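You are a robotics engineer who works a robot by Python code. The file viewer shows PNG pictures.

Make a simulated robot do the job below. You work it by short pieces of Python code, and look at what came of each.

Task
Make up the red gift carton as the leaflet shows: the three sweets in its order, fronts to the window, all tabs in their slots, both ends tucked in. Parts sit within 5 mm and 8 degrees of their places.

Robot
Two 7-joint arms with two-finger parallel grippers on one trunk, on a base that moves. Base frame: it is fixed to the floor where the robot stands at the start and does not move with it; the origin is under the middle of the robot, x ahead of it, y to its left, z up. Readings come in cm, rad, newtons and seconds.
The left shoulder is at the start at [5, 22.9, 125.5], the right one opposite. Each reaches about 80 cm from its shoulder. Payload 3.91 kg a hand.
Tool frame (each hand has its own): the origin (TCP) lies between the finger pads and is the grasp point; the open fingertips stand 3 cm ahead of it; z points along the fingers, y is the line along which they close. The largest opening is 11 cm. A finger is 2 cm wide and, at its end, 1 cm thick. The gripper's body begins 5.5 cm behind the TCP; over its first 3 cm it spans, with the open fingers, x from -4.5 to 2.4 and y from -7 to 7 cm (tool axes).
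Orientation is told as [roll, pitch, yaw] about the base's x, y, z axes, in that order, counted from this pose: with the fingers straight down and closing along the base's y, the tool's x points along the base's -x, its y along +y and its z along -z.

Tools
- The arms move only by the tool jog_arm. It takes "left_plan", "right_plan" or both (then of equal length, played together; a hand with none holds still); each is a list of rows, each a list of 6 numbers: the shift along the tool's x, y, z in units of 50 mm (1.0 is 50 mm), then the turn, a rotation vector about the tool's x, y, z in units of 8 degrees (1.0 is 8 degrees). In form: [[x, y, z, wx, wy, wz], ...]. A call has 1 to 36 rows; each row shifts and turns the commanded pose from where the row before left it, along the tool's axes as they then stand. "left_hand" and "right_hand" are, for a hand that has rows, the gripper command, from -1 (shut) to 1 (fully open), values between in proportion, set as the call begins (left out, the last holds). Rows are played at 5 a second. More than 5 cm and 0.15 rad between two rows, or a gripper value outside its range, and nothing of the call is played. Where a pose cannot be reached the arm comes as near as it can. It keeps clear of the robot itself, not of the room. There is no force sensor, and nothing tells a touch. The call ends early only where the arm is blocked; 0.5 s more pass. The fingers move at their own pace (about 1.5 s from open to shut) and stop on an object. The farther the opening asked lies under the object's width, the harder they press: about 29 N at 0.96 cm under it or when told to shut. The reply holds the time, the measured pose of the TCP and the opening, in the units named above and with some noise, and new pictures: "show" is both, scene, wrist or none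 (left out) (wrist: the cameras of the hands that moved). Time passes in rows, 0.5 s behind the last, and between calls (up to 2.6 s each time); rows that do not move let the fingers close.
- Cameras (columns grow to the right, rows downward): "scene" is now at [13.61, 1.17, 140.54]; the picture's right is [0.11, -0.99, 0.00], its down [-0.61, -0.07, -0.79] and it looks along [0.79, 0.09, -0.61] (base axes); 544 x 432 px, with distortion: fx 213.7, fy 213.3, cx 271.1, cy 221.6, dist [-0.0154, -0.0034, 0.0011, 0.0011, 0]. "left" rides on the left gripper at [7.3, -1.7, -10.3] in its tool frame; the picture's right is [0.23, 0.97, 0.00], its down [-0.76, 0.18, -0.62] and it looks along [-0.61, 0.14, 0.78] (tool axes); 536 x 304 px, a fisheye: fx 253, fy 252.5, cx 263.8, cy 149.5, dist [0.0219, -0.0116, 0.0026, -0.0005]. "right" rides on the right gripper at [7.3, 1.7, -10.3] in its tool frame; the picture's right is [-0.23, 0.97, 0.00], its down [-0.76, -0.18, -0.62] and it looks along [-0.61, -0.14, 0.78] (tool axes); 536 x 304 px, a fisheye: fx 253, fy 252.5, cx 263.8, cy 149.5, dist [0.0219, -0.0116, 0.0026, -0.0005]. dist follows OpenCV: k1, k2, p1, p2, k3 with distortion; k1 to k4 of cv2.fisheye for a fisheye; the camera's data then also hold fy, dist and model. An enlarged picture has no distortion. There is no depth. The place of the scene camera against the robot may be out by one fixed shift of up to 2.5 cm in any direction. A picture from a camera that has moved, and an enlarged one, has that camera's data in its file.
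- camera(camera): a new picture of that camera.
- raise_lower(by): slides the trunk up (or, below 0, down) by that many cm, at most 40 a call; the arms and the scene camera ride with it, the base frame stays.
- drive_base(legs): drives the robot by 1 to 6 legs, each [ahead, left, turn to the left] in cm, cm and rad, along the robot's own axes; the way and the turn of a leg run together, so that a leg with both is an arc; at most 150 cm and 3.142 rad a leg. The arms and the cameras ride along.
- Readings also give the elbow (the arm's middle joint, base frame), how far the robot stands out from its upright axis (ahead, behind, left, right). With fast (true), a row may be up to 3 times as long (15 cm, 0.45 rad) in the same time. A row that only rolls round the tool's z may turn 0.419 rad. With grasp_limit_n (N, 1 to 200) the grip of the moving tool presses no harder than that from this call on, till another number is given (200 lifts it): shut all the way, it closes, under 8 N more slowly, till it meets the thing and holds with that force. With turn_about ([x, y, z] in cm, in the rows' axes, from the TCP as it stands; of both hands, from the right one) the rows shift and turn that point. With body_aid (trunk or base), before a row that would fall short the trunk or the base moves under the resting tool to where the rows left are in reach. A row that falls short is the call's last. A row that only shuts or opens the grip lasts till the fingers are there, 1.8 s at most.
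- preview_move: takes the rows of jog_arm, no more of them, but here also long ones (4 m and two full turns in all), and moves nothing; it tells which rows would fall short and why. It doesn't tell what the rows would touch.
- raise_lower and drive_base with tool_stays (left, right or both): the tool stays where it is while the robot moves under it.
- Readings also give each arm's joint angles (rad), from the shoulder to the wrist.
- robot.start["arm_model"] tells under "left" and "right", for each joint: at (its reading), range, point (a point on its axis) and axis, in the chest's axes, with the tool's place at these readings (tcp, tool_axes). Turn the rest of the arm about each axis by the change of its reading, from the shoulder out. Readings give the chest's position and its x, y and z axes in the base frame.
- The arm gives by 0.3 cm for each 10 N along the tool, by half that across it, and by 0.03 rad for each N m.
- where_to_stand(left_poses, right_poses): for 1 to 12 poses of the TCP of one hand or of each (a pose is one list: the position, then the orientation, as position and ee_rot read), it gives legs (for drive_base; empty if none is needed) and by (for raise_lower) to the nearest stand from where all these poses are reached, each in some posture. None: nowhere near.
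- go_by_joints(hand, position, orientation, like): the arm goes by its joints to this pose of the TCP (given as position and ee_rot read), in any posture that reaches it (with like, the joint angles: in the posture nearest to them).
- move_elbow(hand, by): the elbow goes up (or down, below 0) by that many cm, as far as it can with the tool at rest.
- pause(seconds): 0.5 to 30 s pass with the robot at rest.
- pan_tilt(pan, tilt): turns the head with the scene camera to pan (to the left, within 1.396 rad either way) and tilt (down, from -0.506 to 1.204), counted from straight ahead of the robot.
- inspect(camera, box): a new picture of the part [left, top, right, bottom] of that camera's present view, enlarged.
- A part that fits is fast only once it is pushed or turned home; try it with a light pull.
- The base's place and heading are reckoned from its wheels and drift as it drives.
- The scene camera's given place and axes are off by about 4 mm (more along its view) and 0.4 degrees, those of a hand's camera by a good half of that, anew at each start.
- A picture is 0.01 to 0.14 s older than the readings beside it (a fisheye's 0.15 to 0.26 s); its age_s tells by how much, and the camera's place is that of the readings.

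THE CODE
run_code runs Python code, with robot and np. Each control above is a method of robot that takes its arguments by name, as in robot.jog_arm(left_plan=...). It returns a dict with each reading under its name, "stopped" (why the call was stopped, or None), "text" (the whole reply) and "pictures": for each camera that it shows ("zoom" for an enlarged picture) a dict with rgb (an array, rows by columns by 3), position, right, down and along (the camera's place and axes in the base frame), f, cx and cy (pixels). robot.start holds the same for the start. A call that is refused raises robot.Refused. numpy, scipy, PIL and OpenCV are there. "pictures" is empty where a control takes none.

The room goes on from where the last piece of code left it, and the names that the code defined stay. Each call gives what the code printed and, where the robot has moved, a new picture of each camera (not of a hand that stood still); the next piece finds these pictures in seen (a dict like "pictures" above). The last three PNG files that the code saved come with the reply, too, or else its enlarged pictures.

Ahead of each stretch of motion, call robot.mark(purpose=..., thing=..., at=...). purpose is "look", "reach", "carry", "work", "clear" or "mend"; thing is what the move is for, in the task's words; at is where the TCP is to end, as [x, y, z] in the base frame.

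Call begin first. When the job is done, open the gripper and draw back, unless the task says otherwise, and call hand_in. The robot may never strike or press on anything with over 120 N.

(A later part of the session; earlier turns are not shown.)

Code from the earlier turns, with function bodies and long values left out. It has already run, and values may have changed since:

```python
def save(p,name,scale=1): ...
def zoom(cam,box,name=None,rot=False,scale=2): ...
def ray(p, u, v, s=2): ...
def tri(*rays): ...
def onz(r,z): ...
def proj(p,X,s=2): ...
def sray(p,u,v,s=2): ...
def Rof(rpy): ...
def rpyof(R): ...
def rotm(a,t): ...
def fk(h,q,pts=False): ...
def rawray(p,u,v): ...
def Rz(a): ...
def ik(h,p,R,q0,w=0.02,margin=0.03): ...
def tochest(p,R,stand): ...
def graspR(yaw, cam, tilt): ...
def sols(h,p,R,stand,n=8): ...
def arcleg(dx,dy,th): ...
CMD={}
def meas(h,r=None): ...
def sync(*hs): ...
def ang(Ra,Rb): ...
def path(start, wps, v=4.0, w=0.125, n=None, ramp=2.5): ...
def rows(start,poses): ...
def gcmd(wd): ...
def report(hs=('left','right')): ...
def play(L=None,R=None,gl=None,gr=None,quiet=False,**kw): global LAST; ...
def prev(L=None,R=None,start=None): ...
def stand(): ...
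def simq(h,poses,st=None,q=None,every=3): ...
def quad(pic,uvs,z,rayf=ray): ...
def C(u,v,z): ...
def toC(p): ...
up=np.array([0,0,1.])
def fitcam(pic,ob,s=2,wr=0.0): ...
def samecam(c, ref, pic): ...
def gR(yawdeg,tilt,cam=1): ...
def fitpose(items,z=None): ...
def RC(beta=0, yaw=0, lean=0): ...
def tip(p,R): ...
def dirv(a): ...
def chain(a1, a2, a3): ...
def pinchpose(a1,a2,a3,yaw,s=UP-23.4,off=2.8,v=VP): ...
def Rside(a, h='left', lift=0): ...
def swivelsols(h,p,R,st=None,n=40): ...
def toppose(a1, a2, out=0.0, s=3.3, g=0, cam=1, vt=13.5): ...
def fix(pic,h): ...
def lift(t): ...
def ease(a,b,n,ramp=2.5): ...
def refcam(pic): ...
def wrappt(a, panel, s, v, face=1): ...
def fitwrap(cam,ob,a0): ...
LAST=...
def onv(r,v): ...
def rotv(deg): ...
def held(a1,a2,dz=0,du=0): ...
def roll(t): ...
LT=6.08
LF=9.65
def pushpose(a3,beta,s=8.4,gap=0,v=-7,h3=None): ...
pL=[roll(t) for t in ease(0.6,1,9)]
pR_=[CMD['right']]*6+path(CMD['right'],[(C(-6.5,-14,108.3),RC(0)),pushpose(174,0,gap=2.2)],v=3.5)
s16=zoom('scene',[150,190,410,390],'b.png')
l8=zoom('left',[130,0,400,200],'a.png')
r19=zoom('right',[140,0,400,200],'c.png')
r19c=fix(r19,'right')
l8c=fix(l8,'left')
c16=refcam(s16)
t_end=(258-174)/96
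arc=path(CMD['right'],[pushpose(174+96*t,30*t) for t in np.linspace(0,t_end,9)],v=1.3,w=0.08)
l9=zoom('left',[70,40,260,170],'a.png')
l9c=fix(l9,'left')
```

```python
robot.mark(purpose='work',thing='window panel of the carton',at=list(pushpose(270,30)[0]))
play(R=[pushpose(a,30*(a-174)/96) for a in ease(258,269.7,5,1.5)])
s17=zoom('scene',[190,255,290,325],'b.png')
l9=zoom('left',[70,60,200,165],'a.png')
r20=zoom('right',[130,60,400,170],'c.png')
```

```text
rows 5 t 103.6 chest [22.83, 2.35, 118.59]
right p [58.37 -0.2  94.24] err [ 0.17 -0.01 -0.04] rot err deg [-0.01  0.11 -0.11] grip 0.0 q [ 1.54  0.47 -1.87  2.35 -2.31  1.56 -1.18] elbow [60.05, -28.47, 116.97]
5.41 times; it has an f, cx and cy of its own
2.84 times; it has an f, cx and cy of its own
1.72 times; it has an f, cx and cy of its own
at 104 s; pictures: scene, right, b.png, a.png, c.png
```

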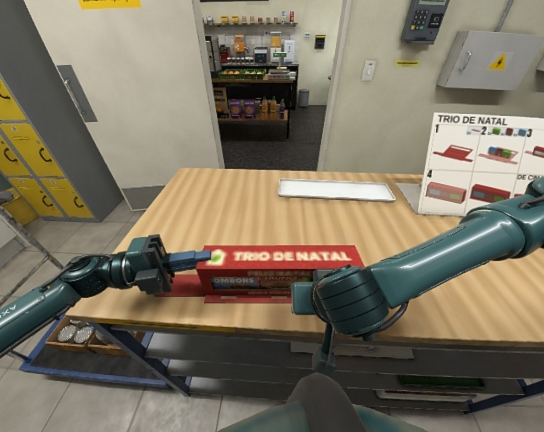

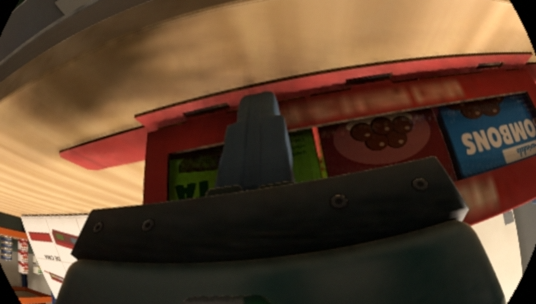

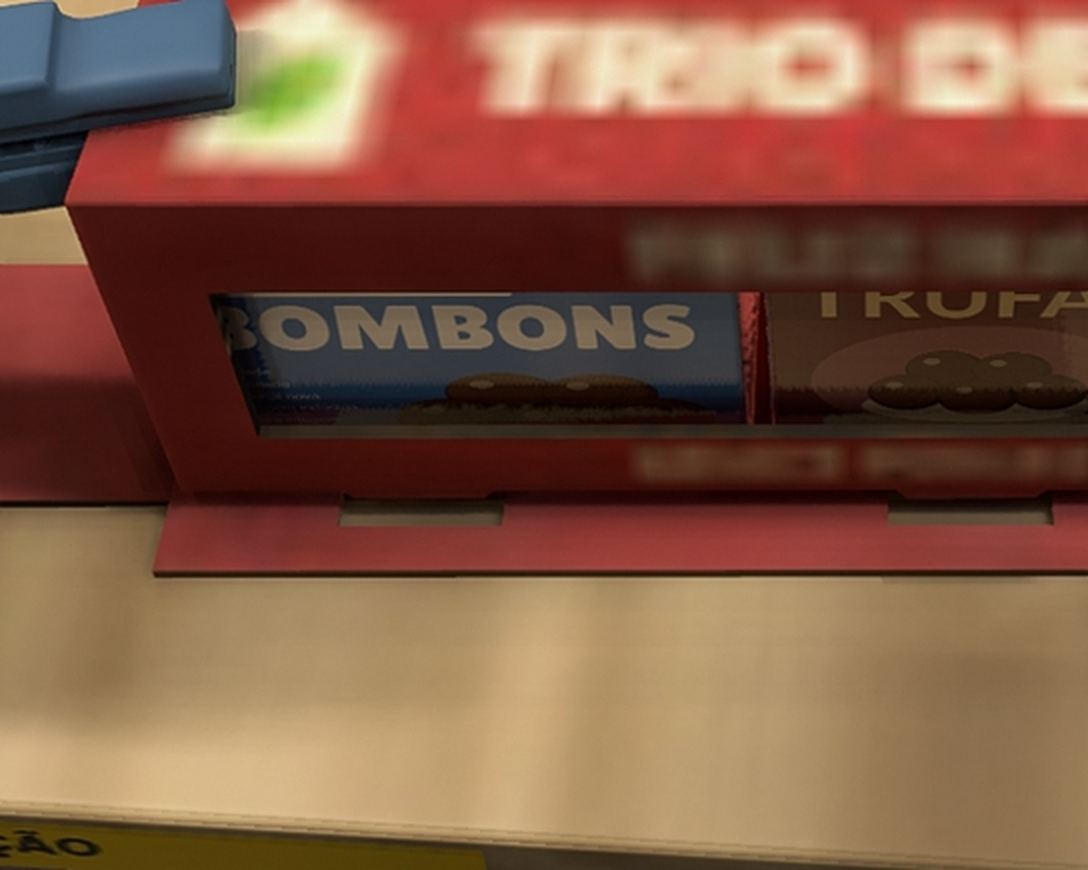

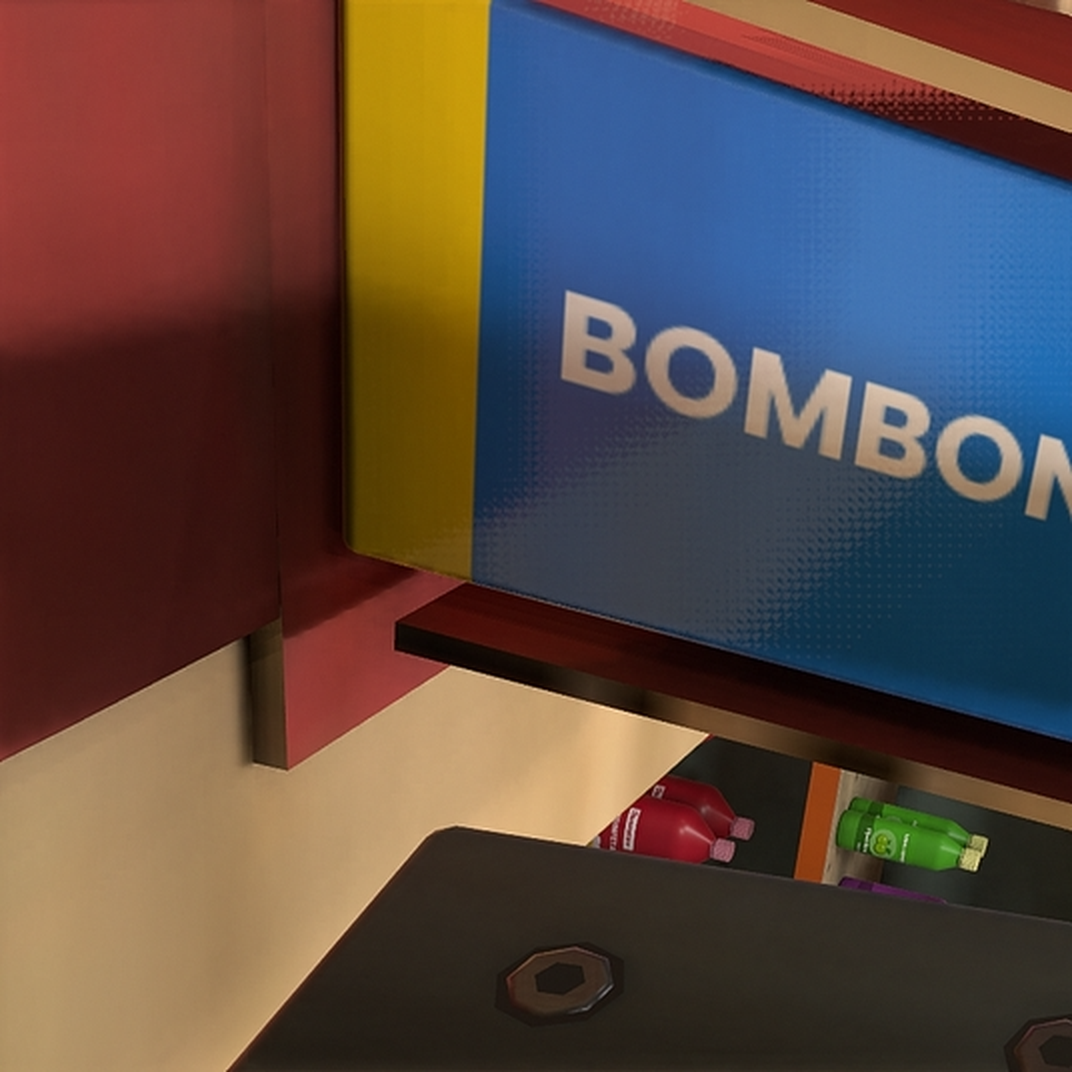

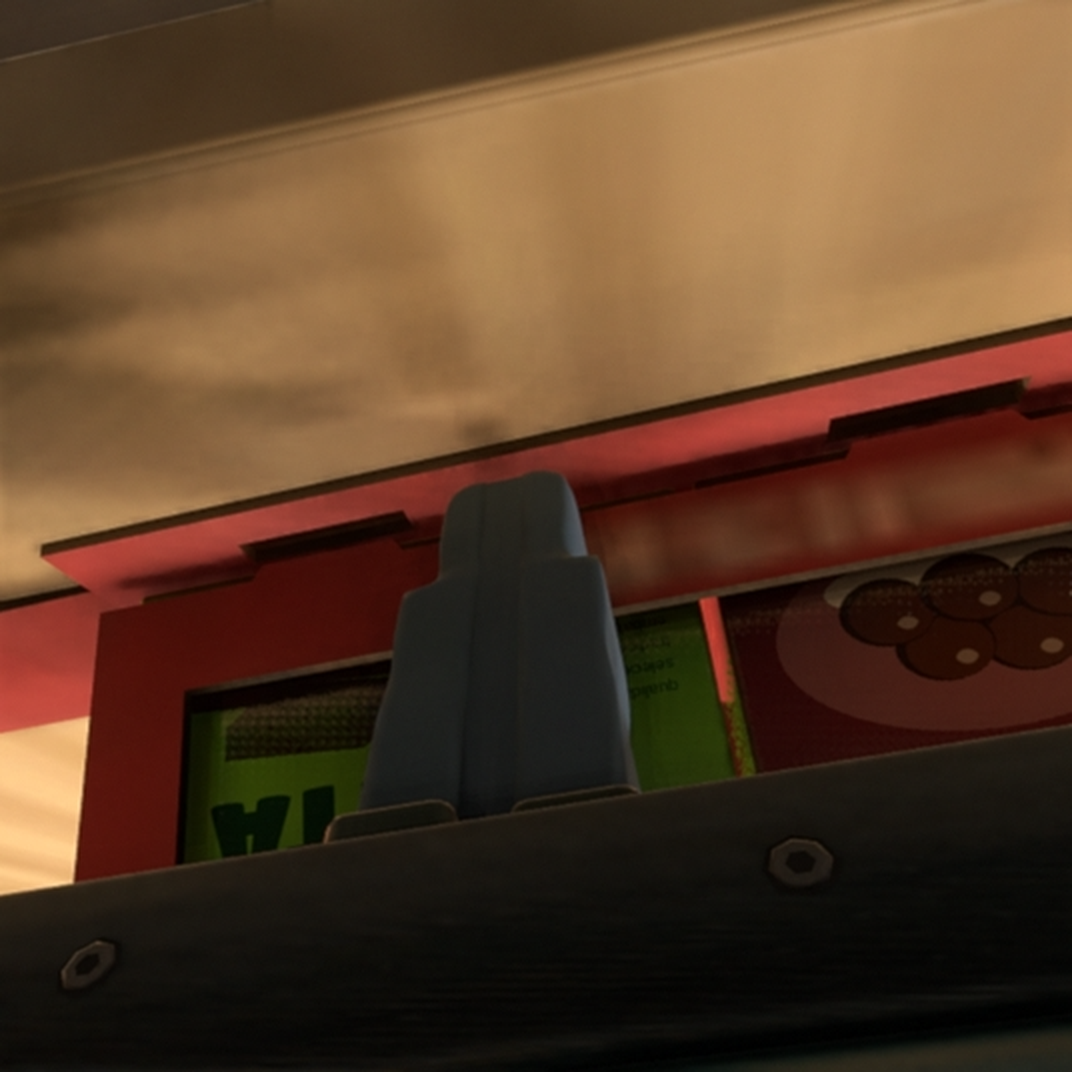

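```python
l9c=fix(l9,'left')
for n,uv,v in [('base FL top',(288,769),16.05),('flap front at hinge',(279,618),16.05),('front corner inner',(396,623),15.58),('front corner outer',(395,650),15.58),('blue foot front',(347,548),15.35),('front edge outer up',(1070,828),15.58)]:
    print(n,onv(ray(l9c,*uv),v-0.35))
print(toC(LAST['right_position']),toC(CMD['right'][0]))
```

```text
base FL top [-0.06 15.7  90.41]
flap front at hinge [ 1.41 15.7  90.35]
front corner inner [ 1.4  15.23 91.01]
front corner outer [ 1.13 15.23 91.01]
blue foot front [ 1.88 15.   90.48]
front edge outer up [ 1.13 15.23 97.1 ]
[-1.03 -7.04 94.24] [-1.19 -7.   94.28]
at 104 s; pictures: none, as the robot has not moved
```

```python
robot.mark(purpose='work',thing='tabs of the carton',at=list(held(90,181)[0]))
As=ease(174,181,5,1.5)
pR0,RR0=CMD['right']
play(L=[held(90,a) for a in As],R=[(pR0-up*min(0.62,LT*np.radians(a-174)),RR0) for a in As])
s17=zoom('scene',[190,255,290,325],'b.png')
l9=zoom('left',[70,60,200,165],'a.png')
r20=zoom('right',[130,60,400,170],'c.png')
```

```text
rows 5 t 104.9 chest [22.8, 2.35, 118.59]
left p [59.62 23.73 99.99] err [-0.14  0.07  0.16] rot err deg [-0.2   0.12 -0.05] grip 0.2 q [ 0.11  1.04 -0.43  1.95 -0.54  0.82 -0.09] elbow [25.54, 52.38, 102.84]
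right p [58.08 -0.17 93.49] err [-0.12  0.02 -0.17] rot err deg [ 0.1   0.01 -0.05] grip 0.0 q [ 1.52  0.47 -1.88  2.35 -2.33  1.56 -1.18] elbow [60.36, -28.53, 116.63]
5.41 times; it has an f, cx and cy of its own
2.84 times; it has an f, cx and cy of its own
1.72 times; it has an f, cx and cy of its own
at 105 s; pictures: scene, right, left, b.png, a.png, c.png
```

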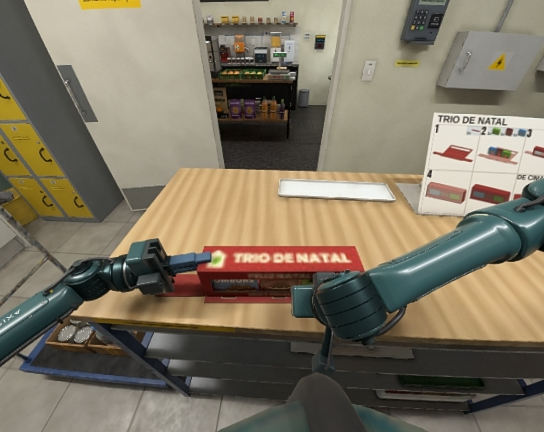

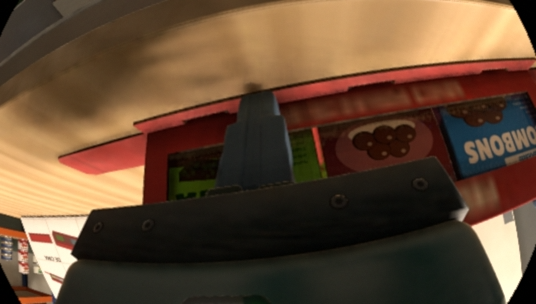

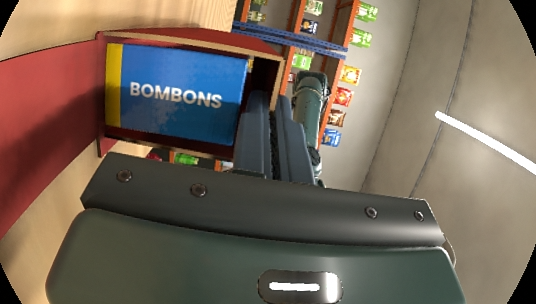

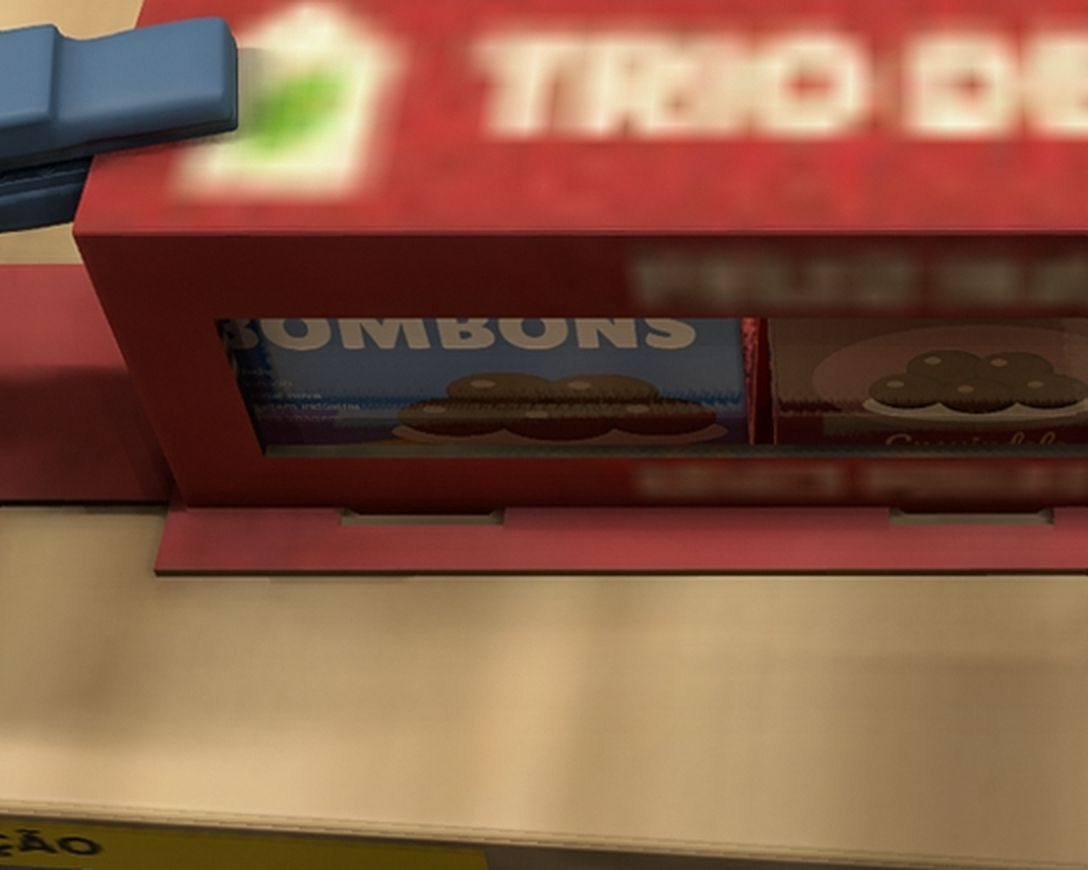

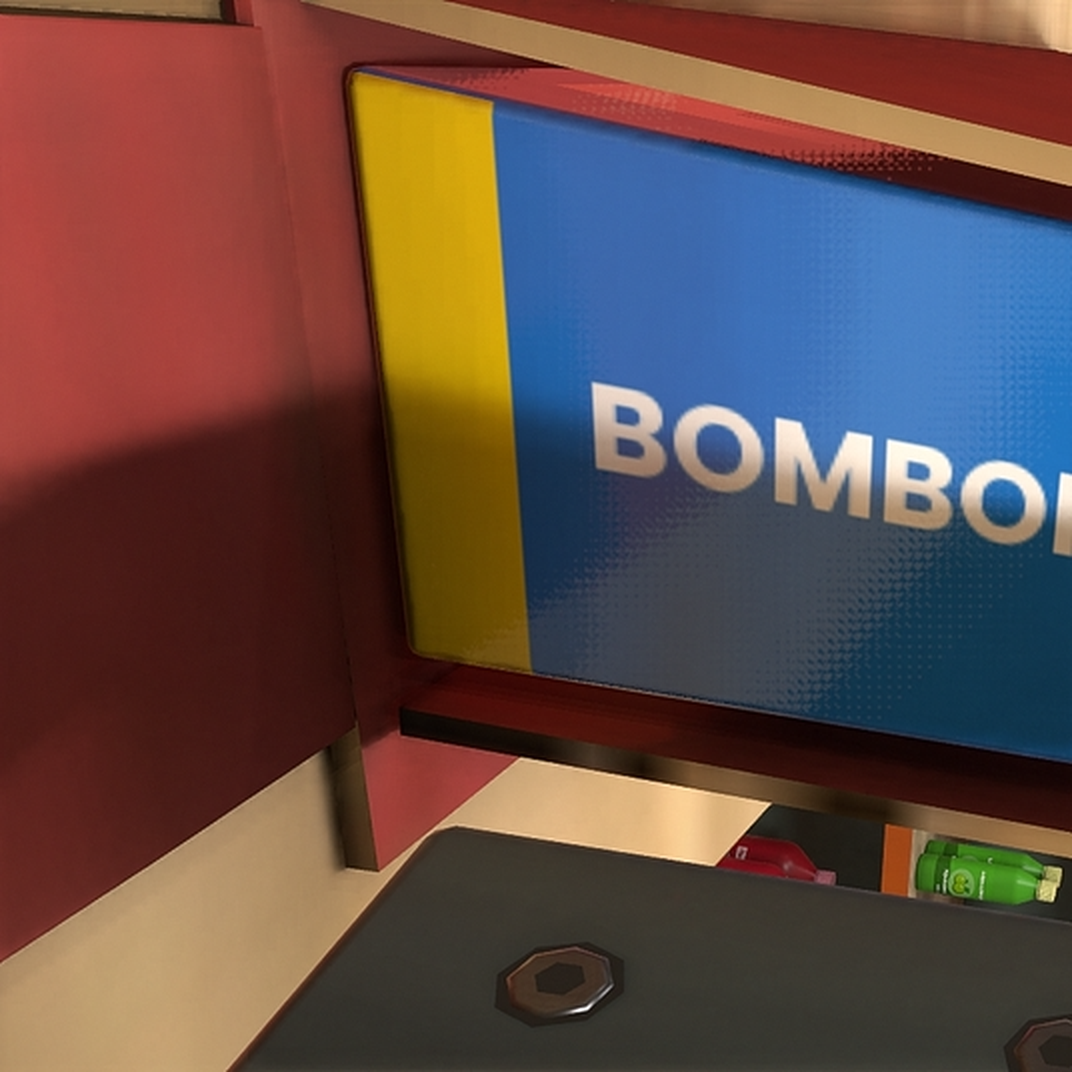

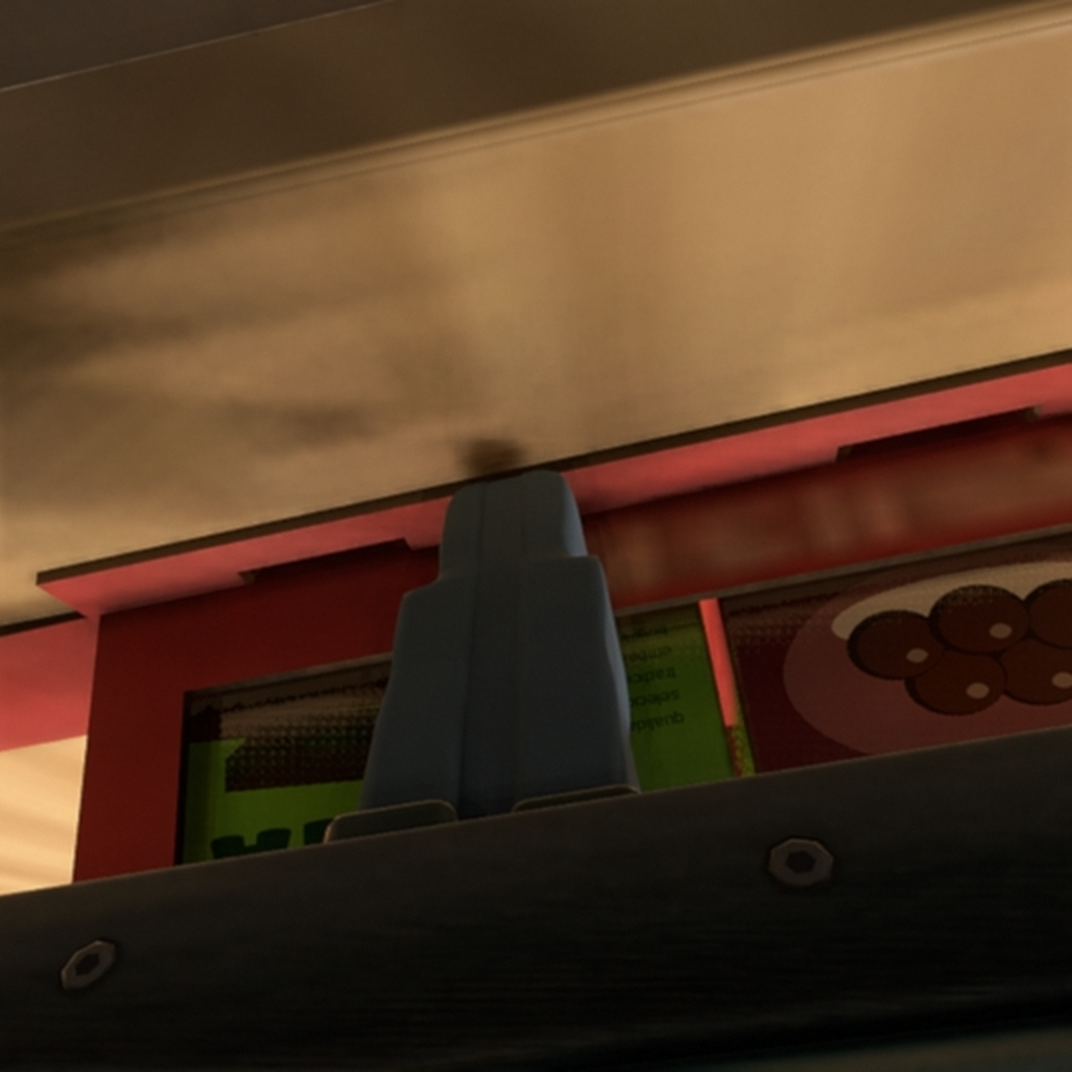

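```python
pR0,RR0=CMD['right'];pc=toC(pR0)
ptop=C(2.0,-2,102.65)
robot.mark(purpose='work',thing='tabs of the carton',at=list(ptop))
pp=path(CMD['right'],[(C(pc[0]-1.5,-7,pc[2]+1.2),RC(28),1.5),(C(-2.6,-5,102.5),RC(10)),(C(0.3,-2.7,105.2),RC(2)),(C(2.0,-2,104.0),RC(0),1.5),(ptop,RC(0),0.6)],v=3)
print([ (toC(p+3*R[:,2]-0.95*R[:,0])[[0,2]]).round(1) for p,R in pp])
prev(R=pp)
```

```text
[array([ 0.8, 91.6]), array([-0., 92.]), array([-0.6, 93.4]), array([-0.9, 96.1]), array([-1.1, 99.1]), array([ -0.4, 101.2]), array([  1.5, 102.2]), array([  2.8, 101.4]), array([  2.9, 100.6]), array([  2.9, 100. ]), array([ 2.9, 99.7]), array([ 2.9, 99.6])]
every row is in reach
at 105 s; pictures: scene
```

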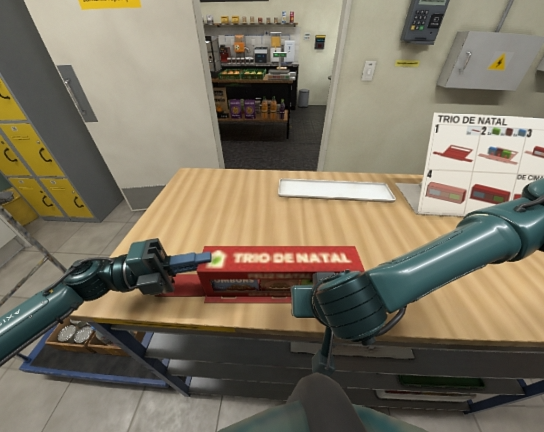

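```python
play(R=pp);report(('left',))
s17=zoom('scene',[190,255,290,325],'b.png')
l9=zoom('left',[70,60,200,165],'a.png')
r20=zoom('right',[100,0,440,170],'c.png')
```

```text
rows 12 t 107.4 chest [22.61, 2.3, 118.85]
right p [ 60.66   5.21 103.07] err [-0.05  0.02  0.42] rot err deg [ 0.08 -0.16 -0.05] grip 0.0 q [ 1.64  0.35 -1.54  1.88 -1.49  1.6  -1.62] elbow [61.32, -25.06, 120.85]
left p [59.59 23.72 99.96] err [-0.17  0.06  0.13] rot err deg [-0.05 -0.13 -0.05] grip 0.2 q [ 0.11  1.03 -0.43  1.94 -0.55  0.82 -0.1 ] elbow [25.29, 52.13, 102.55]
5.41 times; it has an f, cx and cy of its own
2.84 times; it has an f, cx and cy of its own
1.15 times; it has an f, cx and cy of its own
at 107 s; pictures: scene, right, b.png, a.png, c.png
```

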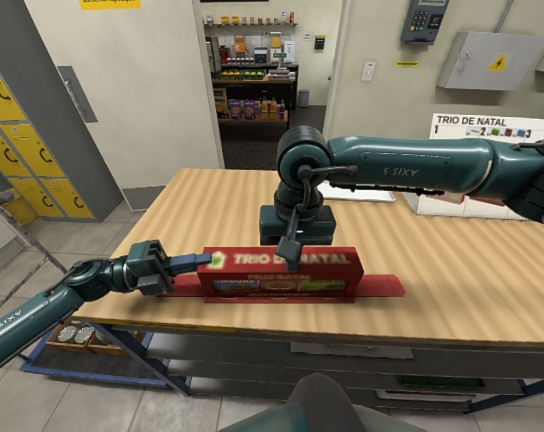

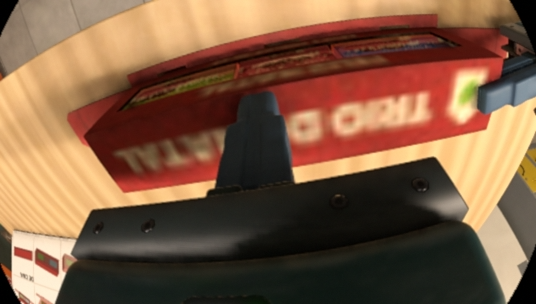

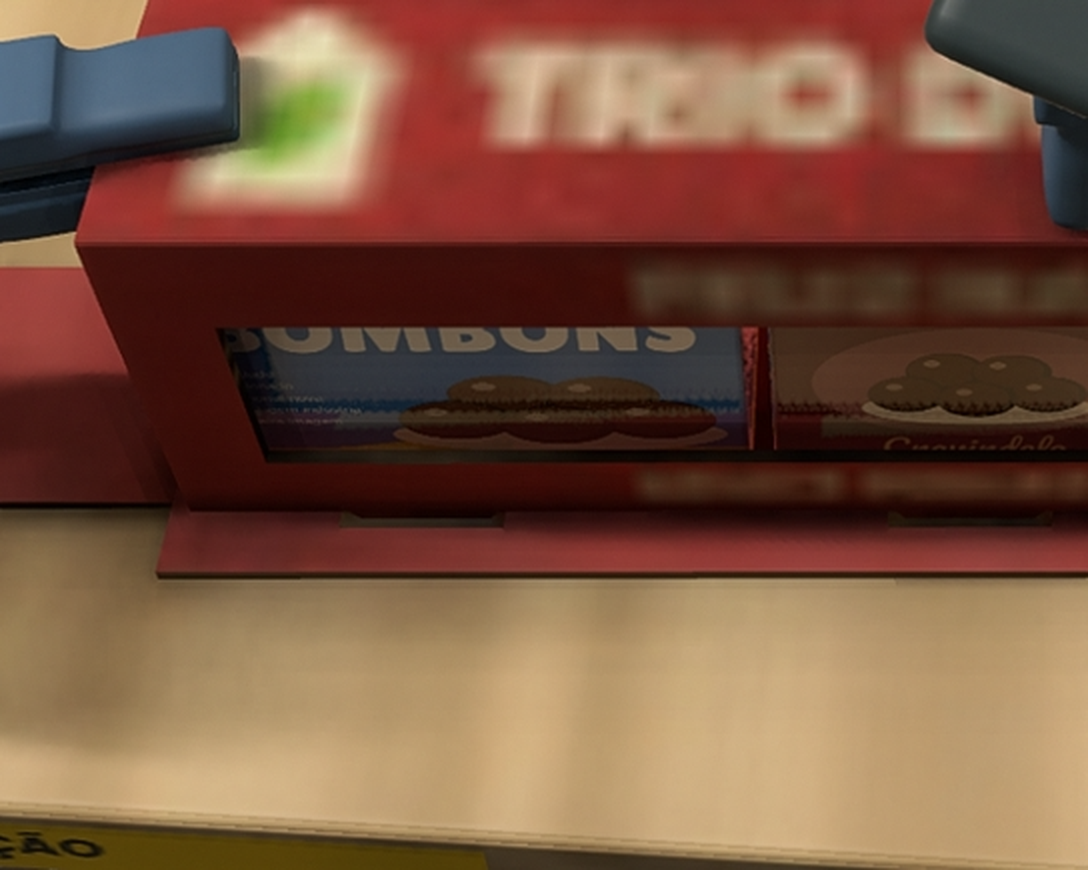

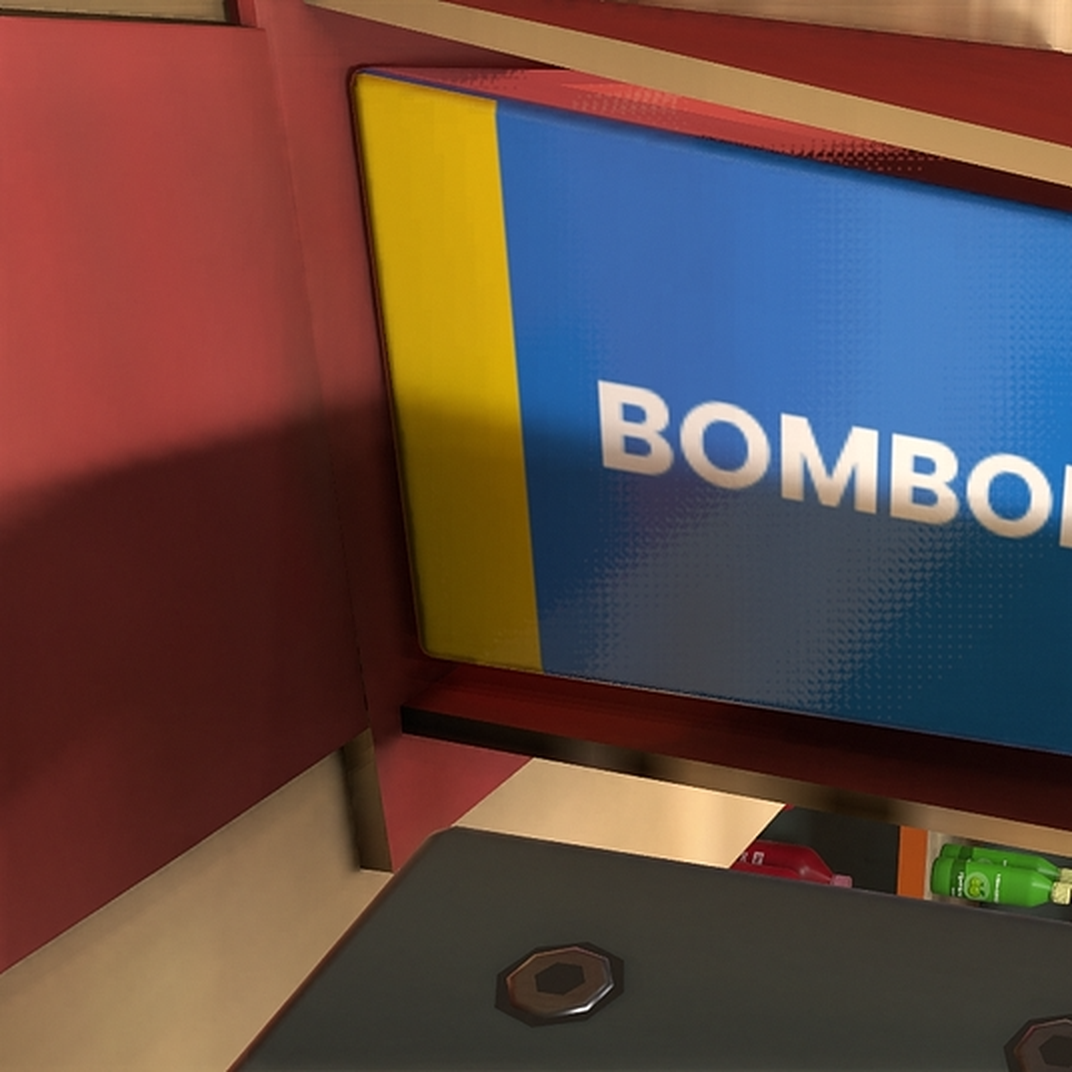

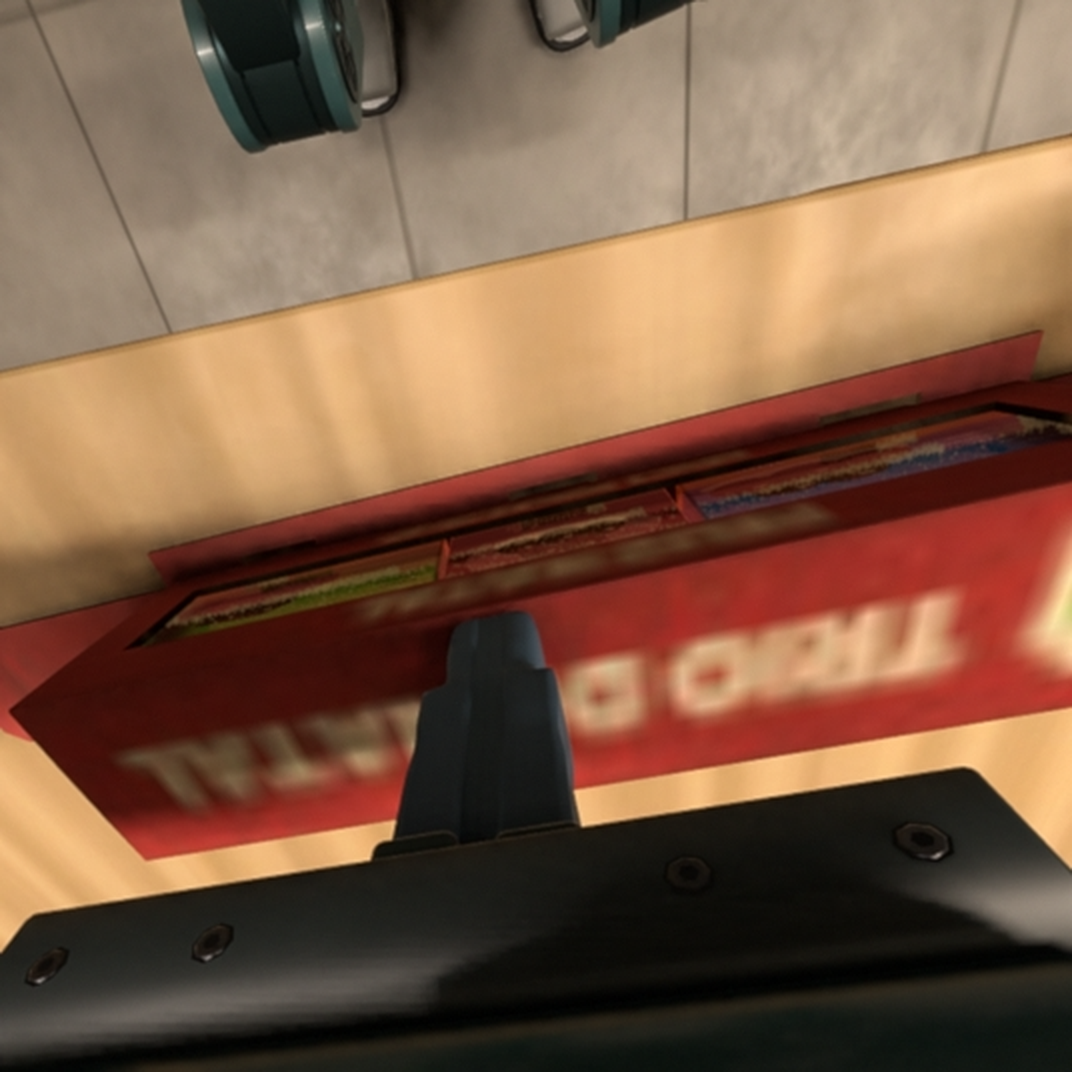

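```python
robot.mark(purpose='work',thing='tabs of the carton',at=list(held(90,177.5)[0]))
play(L=[held(90,181),held(90,181),held(90,180),held(90,178.6,0.03),held(90,177.3,0.05)],R=path(CMD['right'],[(C(2.0,-2,104.6),RC(0))],v=0.8))
s17=zoom('scene',[190,255,290,325],'b.png')
l9=zoom('left',[70,60,200,165],'a.png')
```

```text
rows 5 t 108.9 chest [22.9, 2.22, 118.71]
left p [ 59.81  23.62 100.08] err [ 0.05 -0.04 -0.05] rot err deg [-0.14  0.06  0.18] grip 0.2 q [ 0.13  1.05 -0.45  1.95 -0.54  0.8  -0.03] elbow [25.31, 52.42, 103.04]
right p [ 60.79   5.26 104.52] err [ 0.08  0.07 -0.08] rot err deg [-0.05 -0.06 -0.05] grip 0.0 q [ 1.66  0.35 -1.52  1.87 -1.47  1.62 -1.62] elbow [61.19, -24.89, 121.59]
5.41 times; it has an f, cx and cy of its own
2.84 times; it has an f, cx and cy of its own
at 109 s; pictures: scene, right, left, b.png, a.png
```

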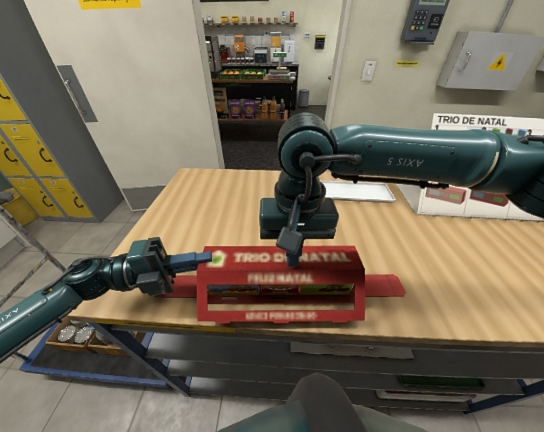

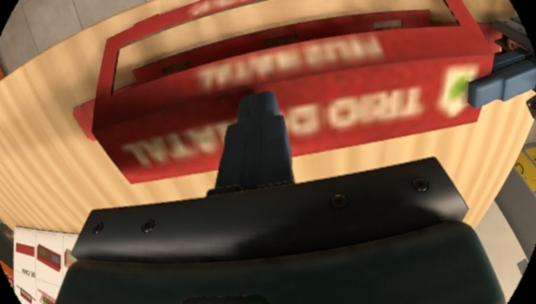

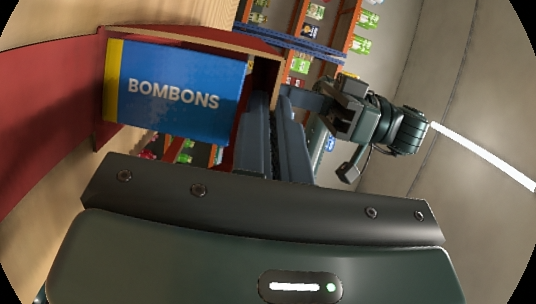

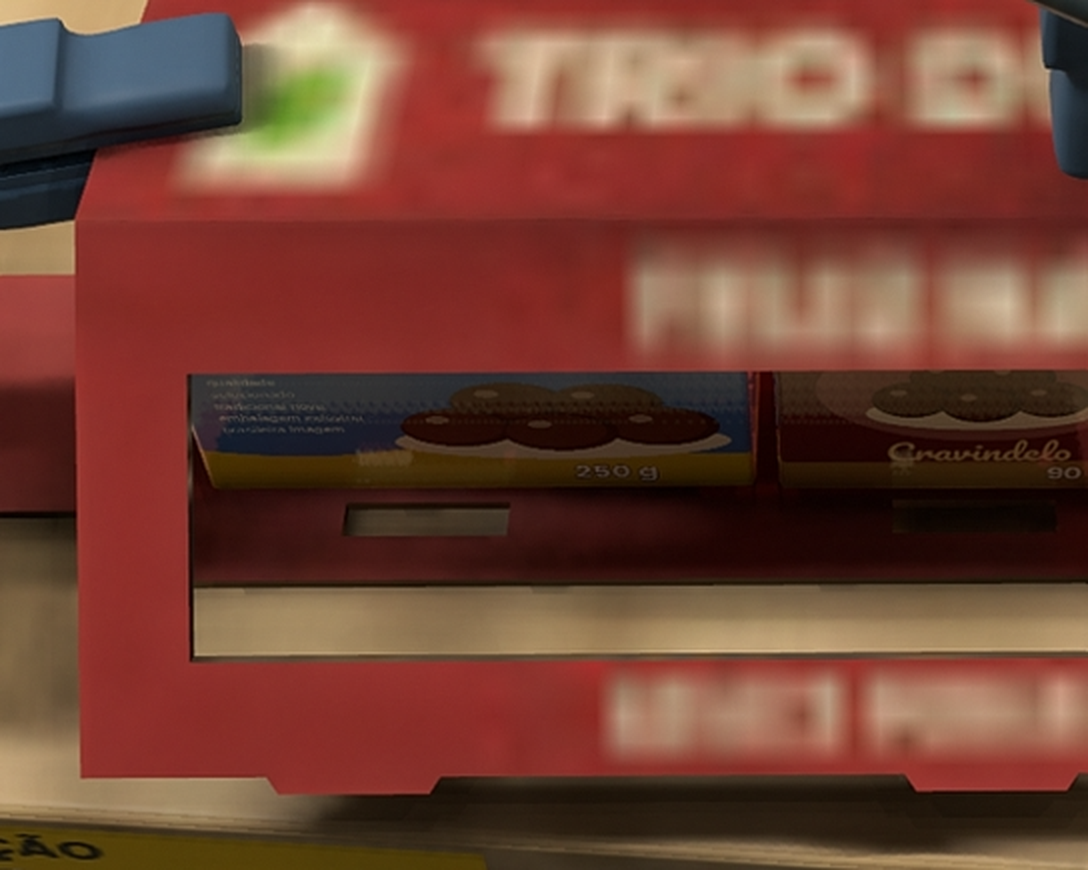

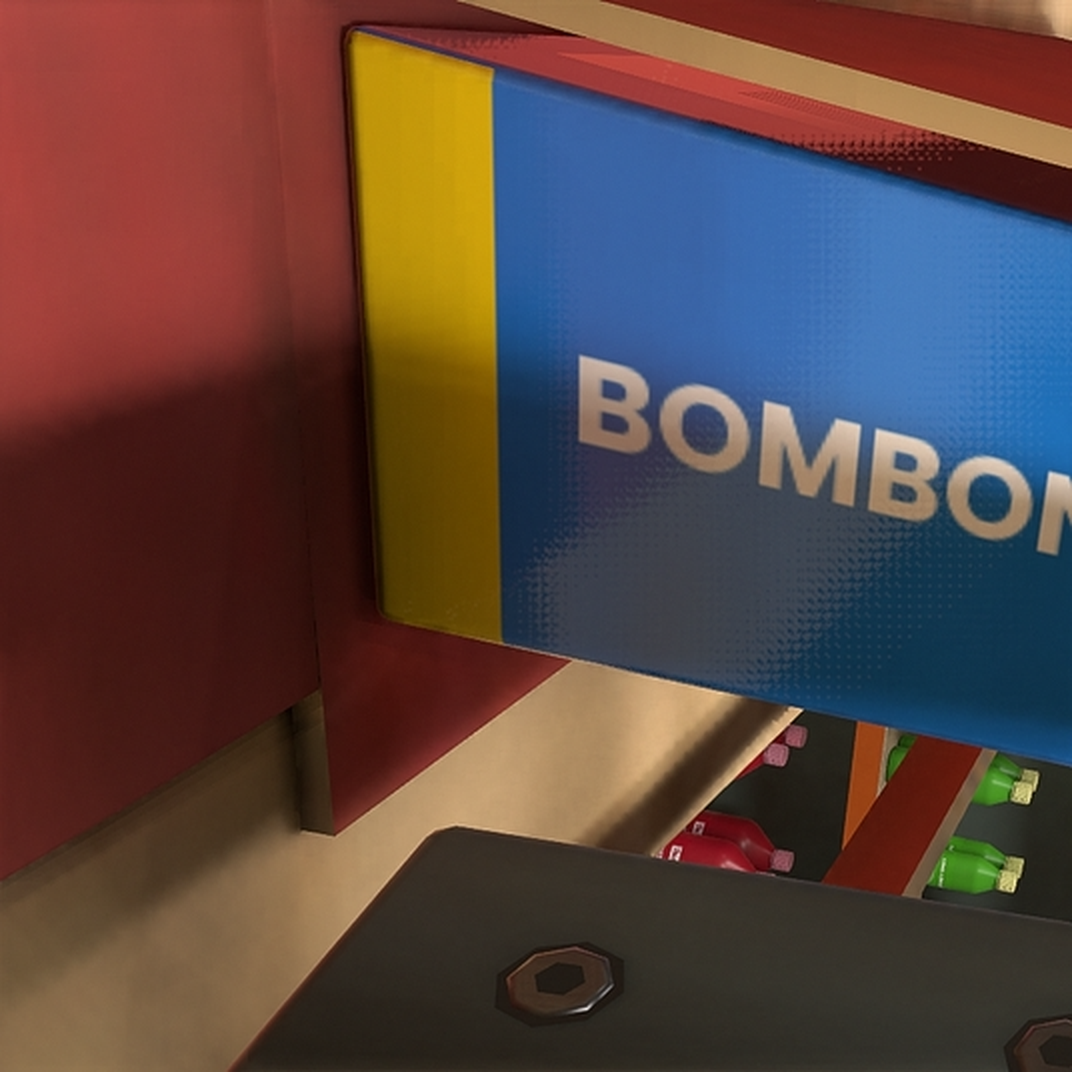

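```python
l9c=fix(l9,'left')
for n,uv,v in [('base FL top',(334,834),16.05),('flap front at hinge',(319,692),16.05),('blue foot front',(380,615),15.35),('blue foot back',(352,28),15.35),('front edge',(903,896),15.58),('front edge',(980,748),15.58)]:
    print(n,onv(ray(l9c,*uv),v-0.35))
s18=zoom('scene',[150,220,410,340],'b.png');c18=refcam(s18)
c17=refcam(s17);print([onz(ray(c17,*uv),0) for uv in [(346,505),(510,504),(895,503)]])
print(fitwrap(c17,[((2,0,15.58,-1),(76,220)),((2,LF,15.58,-1),(81,777)),((2,2.6,13.7,-1),(186,374)),((2,7.55,13.7,-1),(190,661))],[90,177,222]))
l10=zoom('left',[70,10,300,170],'a.png')
```

```text
base FL top [-0.07 15.7  90.49]
flap front at hinge [ 1.34 15.7  90.45]
blue foot front [ 1.84 15.   90.56]
blue foot back [ 6.63 15.   90.56]
front edge [ 0.19 15.23 95.37]
front edge [ 1.96 15.23 95.89]
2.07 times; it has an f, cx and cy of its own
[array([ 1.38, 12.56,  0.  ]), array([1.38, 9.27, 0.  ]), array([1.35, 1.56, 0.  ])]
angles [ 91.16 177.28 230.42] rms 1.77
[ 91.16 177.28 230.42]
1.69 times; it has an f, cx and cy of its own
at 109 s; pictures: b.png, a.png
```

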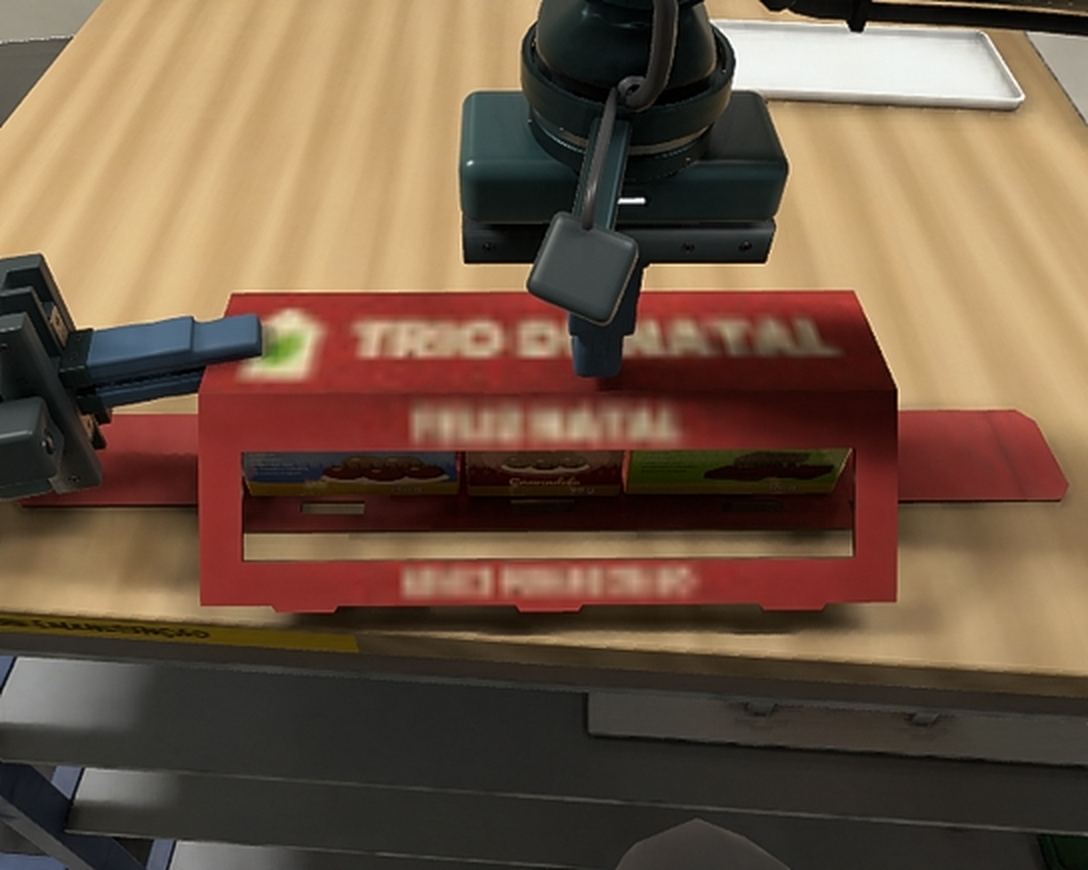

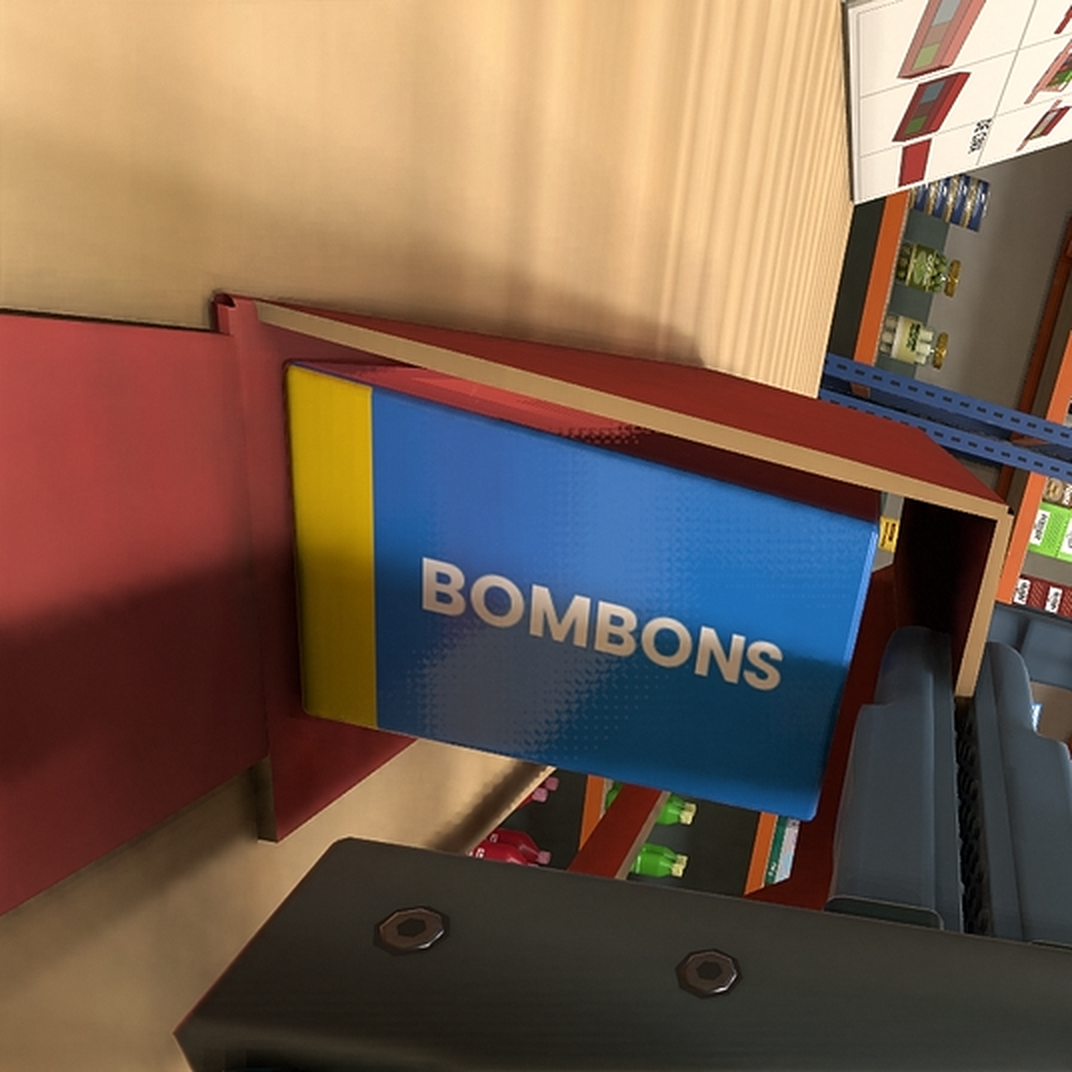

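```python
H3=chain(90,175,175)[1]
robot.mark(purpose='mend',thing='window panel of the carton',at=list(pushpose(270,30)[0]))
wp=[(C(-2.5,-4,104.0),RC(4),2.5),pushpose(222,14,s=8.2,gap=0.6)+(2.5,)]+[pushpose(a,30*(a-174)/96)+(1.4,) for a in (232,245,258,269.7)]
pR_=path(CMD['right'],wp,w=0.09);pL=[held(90,a) for a in ease(177.3,175,3,1)]
print([ (toC(p+3*R[:,2]-0.95*R[:,0])[[0,2]]).round(1) for p,R in pR_])
print([ (H3+s*dirv(228)).round(1) for s in (0,3,6,9.6)])
prev(L=pL,R=pR_)
```

```text
[array([  2.5, 101.6]), array([  1.1, 101.5]), array([ -1. , 101.2]), array([ -2.6, 100.3]), array([-4.2, 98.3]), array([-5.2, 96.2]), array([-5. , 94.9]), array([-3.9, 93.9]), array([-2.8, 93.1]), array([-1.5, 92.5]), array([-0.1, 92.2]), array([ 0.8, 92.1]), array([ 1.1, 92. ])]
[array([  1.3, 100.4]), array([-0.7, 98.2]), array([-2.7, 96. ]), array([-5.1, 93.3])]
every row is in reach
at 109 s; pictures: scene
```

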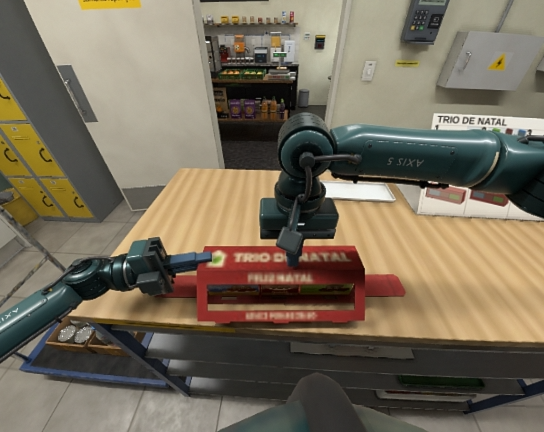

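```python
play(L=pL,R=pR_)
l9=zoom('left',[70,60,200,165],'a.png')
r20=zoom('right',[130,60,400,170],'c.png')
```

```text
rows 13 t 111.9 chest [22.83, 2.43, 118.47]
left p [ 59.77  23.6  100.38] err [-0.   -0.06  0.14] rot err deg [-0.03 -0.33  0.27] grip 0.2 q [ 0.15  1.07 -0.46  1.97 -0.53  0.79  0.02] elbow [25.68, 52.58, 103.48]
right p [58.23 -0.14 94.  ] err [ 0.04  0.05 -0.18] rot err deg [0.17 0.25 0.06] grip 0.0 q [ 1.56  0.46 -1.89  2.35 -2.29  1.54 -1.16] elbow [60.77, -28.2, 117.75]
2.84 times; it has an f, cx and cy of its own
1.72 times; it has an f, cx and cy of its own
at 112 s; pictures: scene, right, a.png, c.png
```

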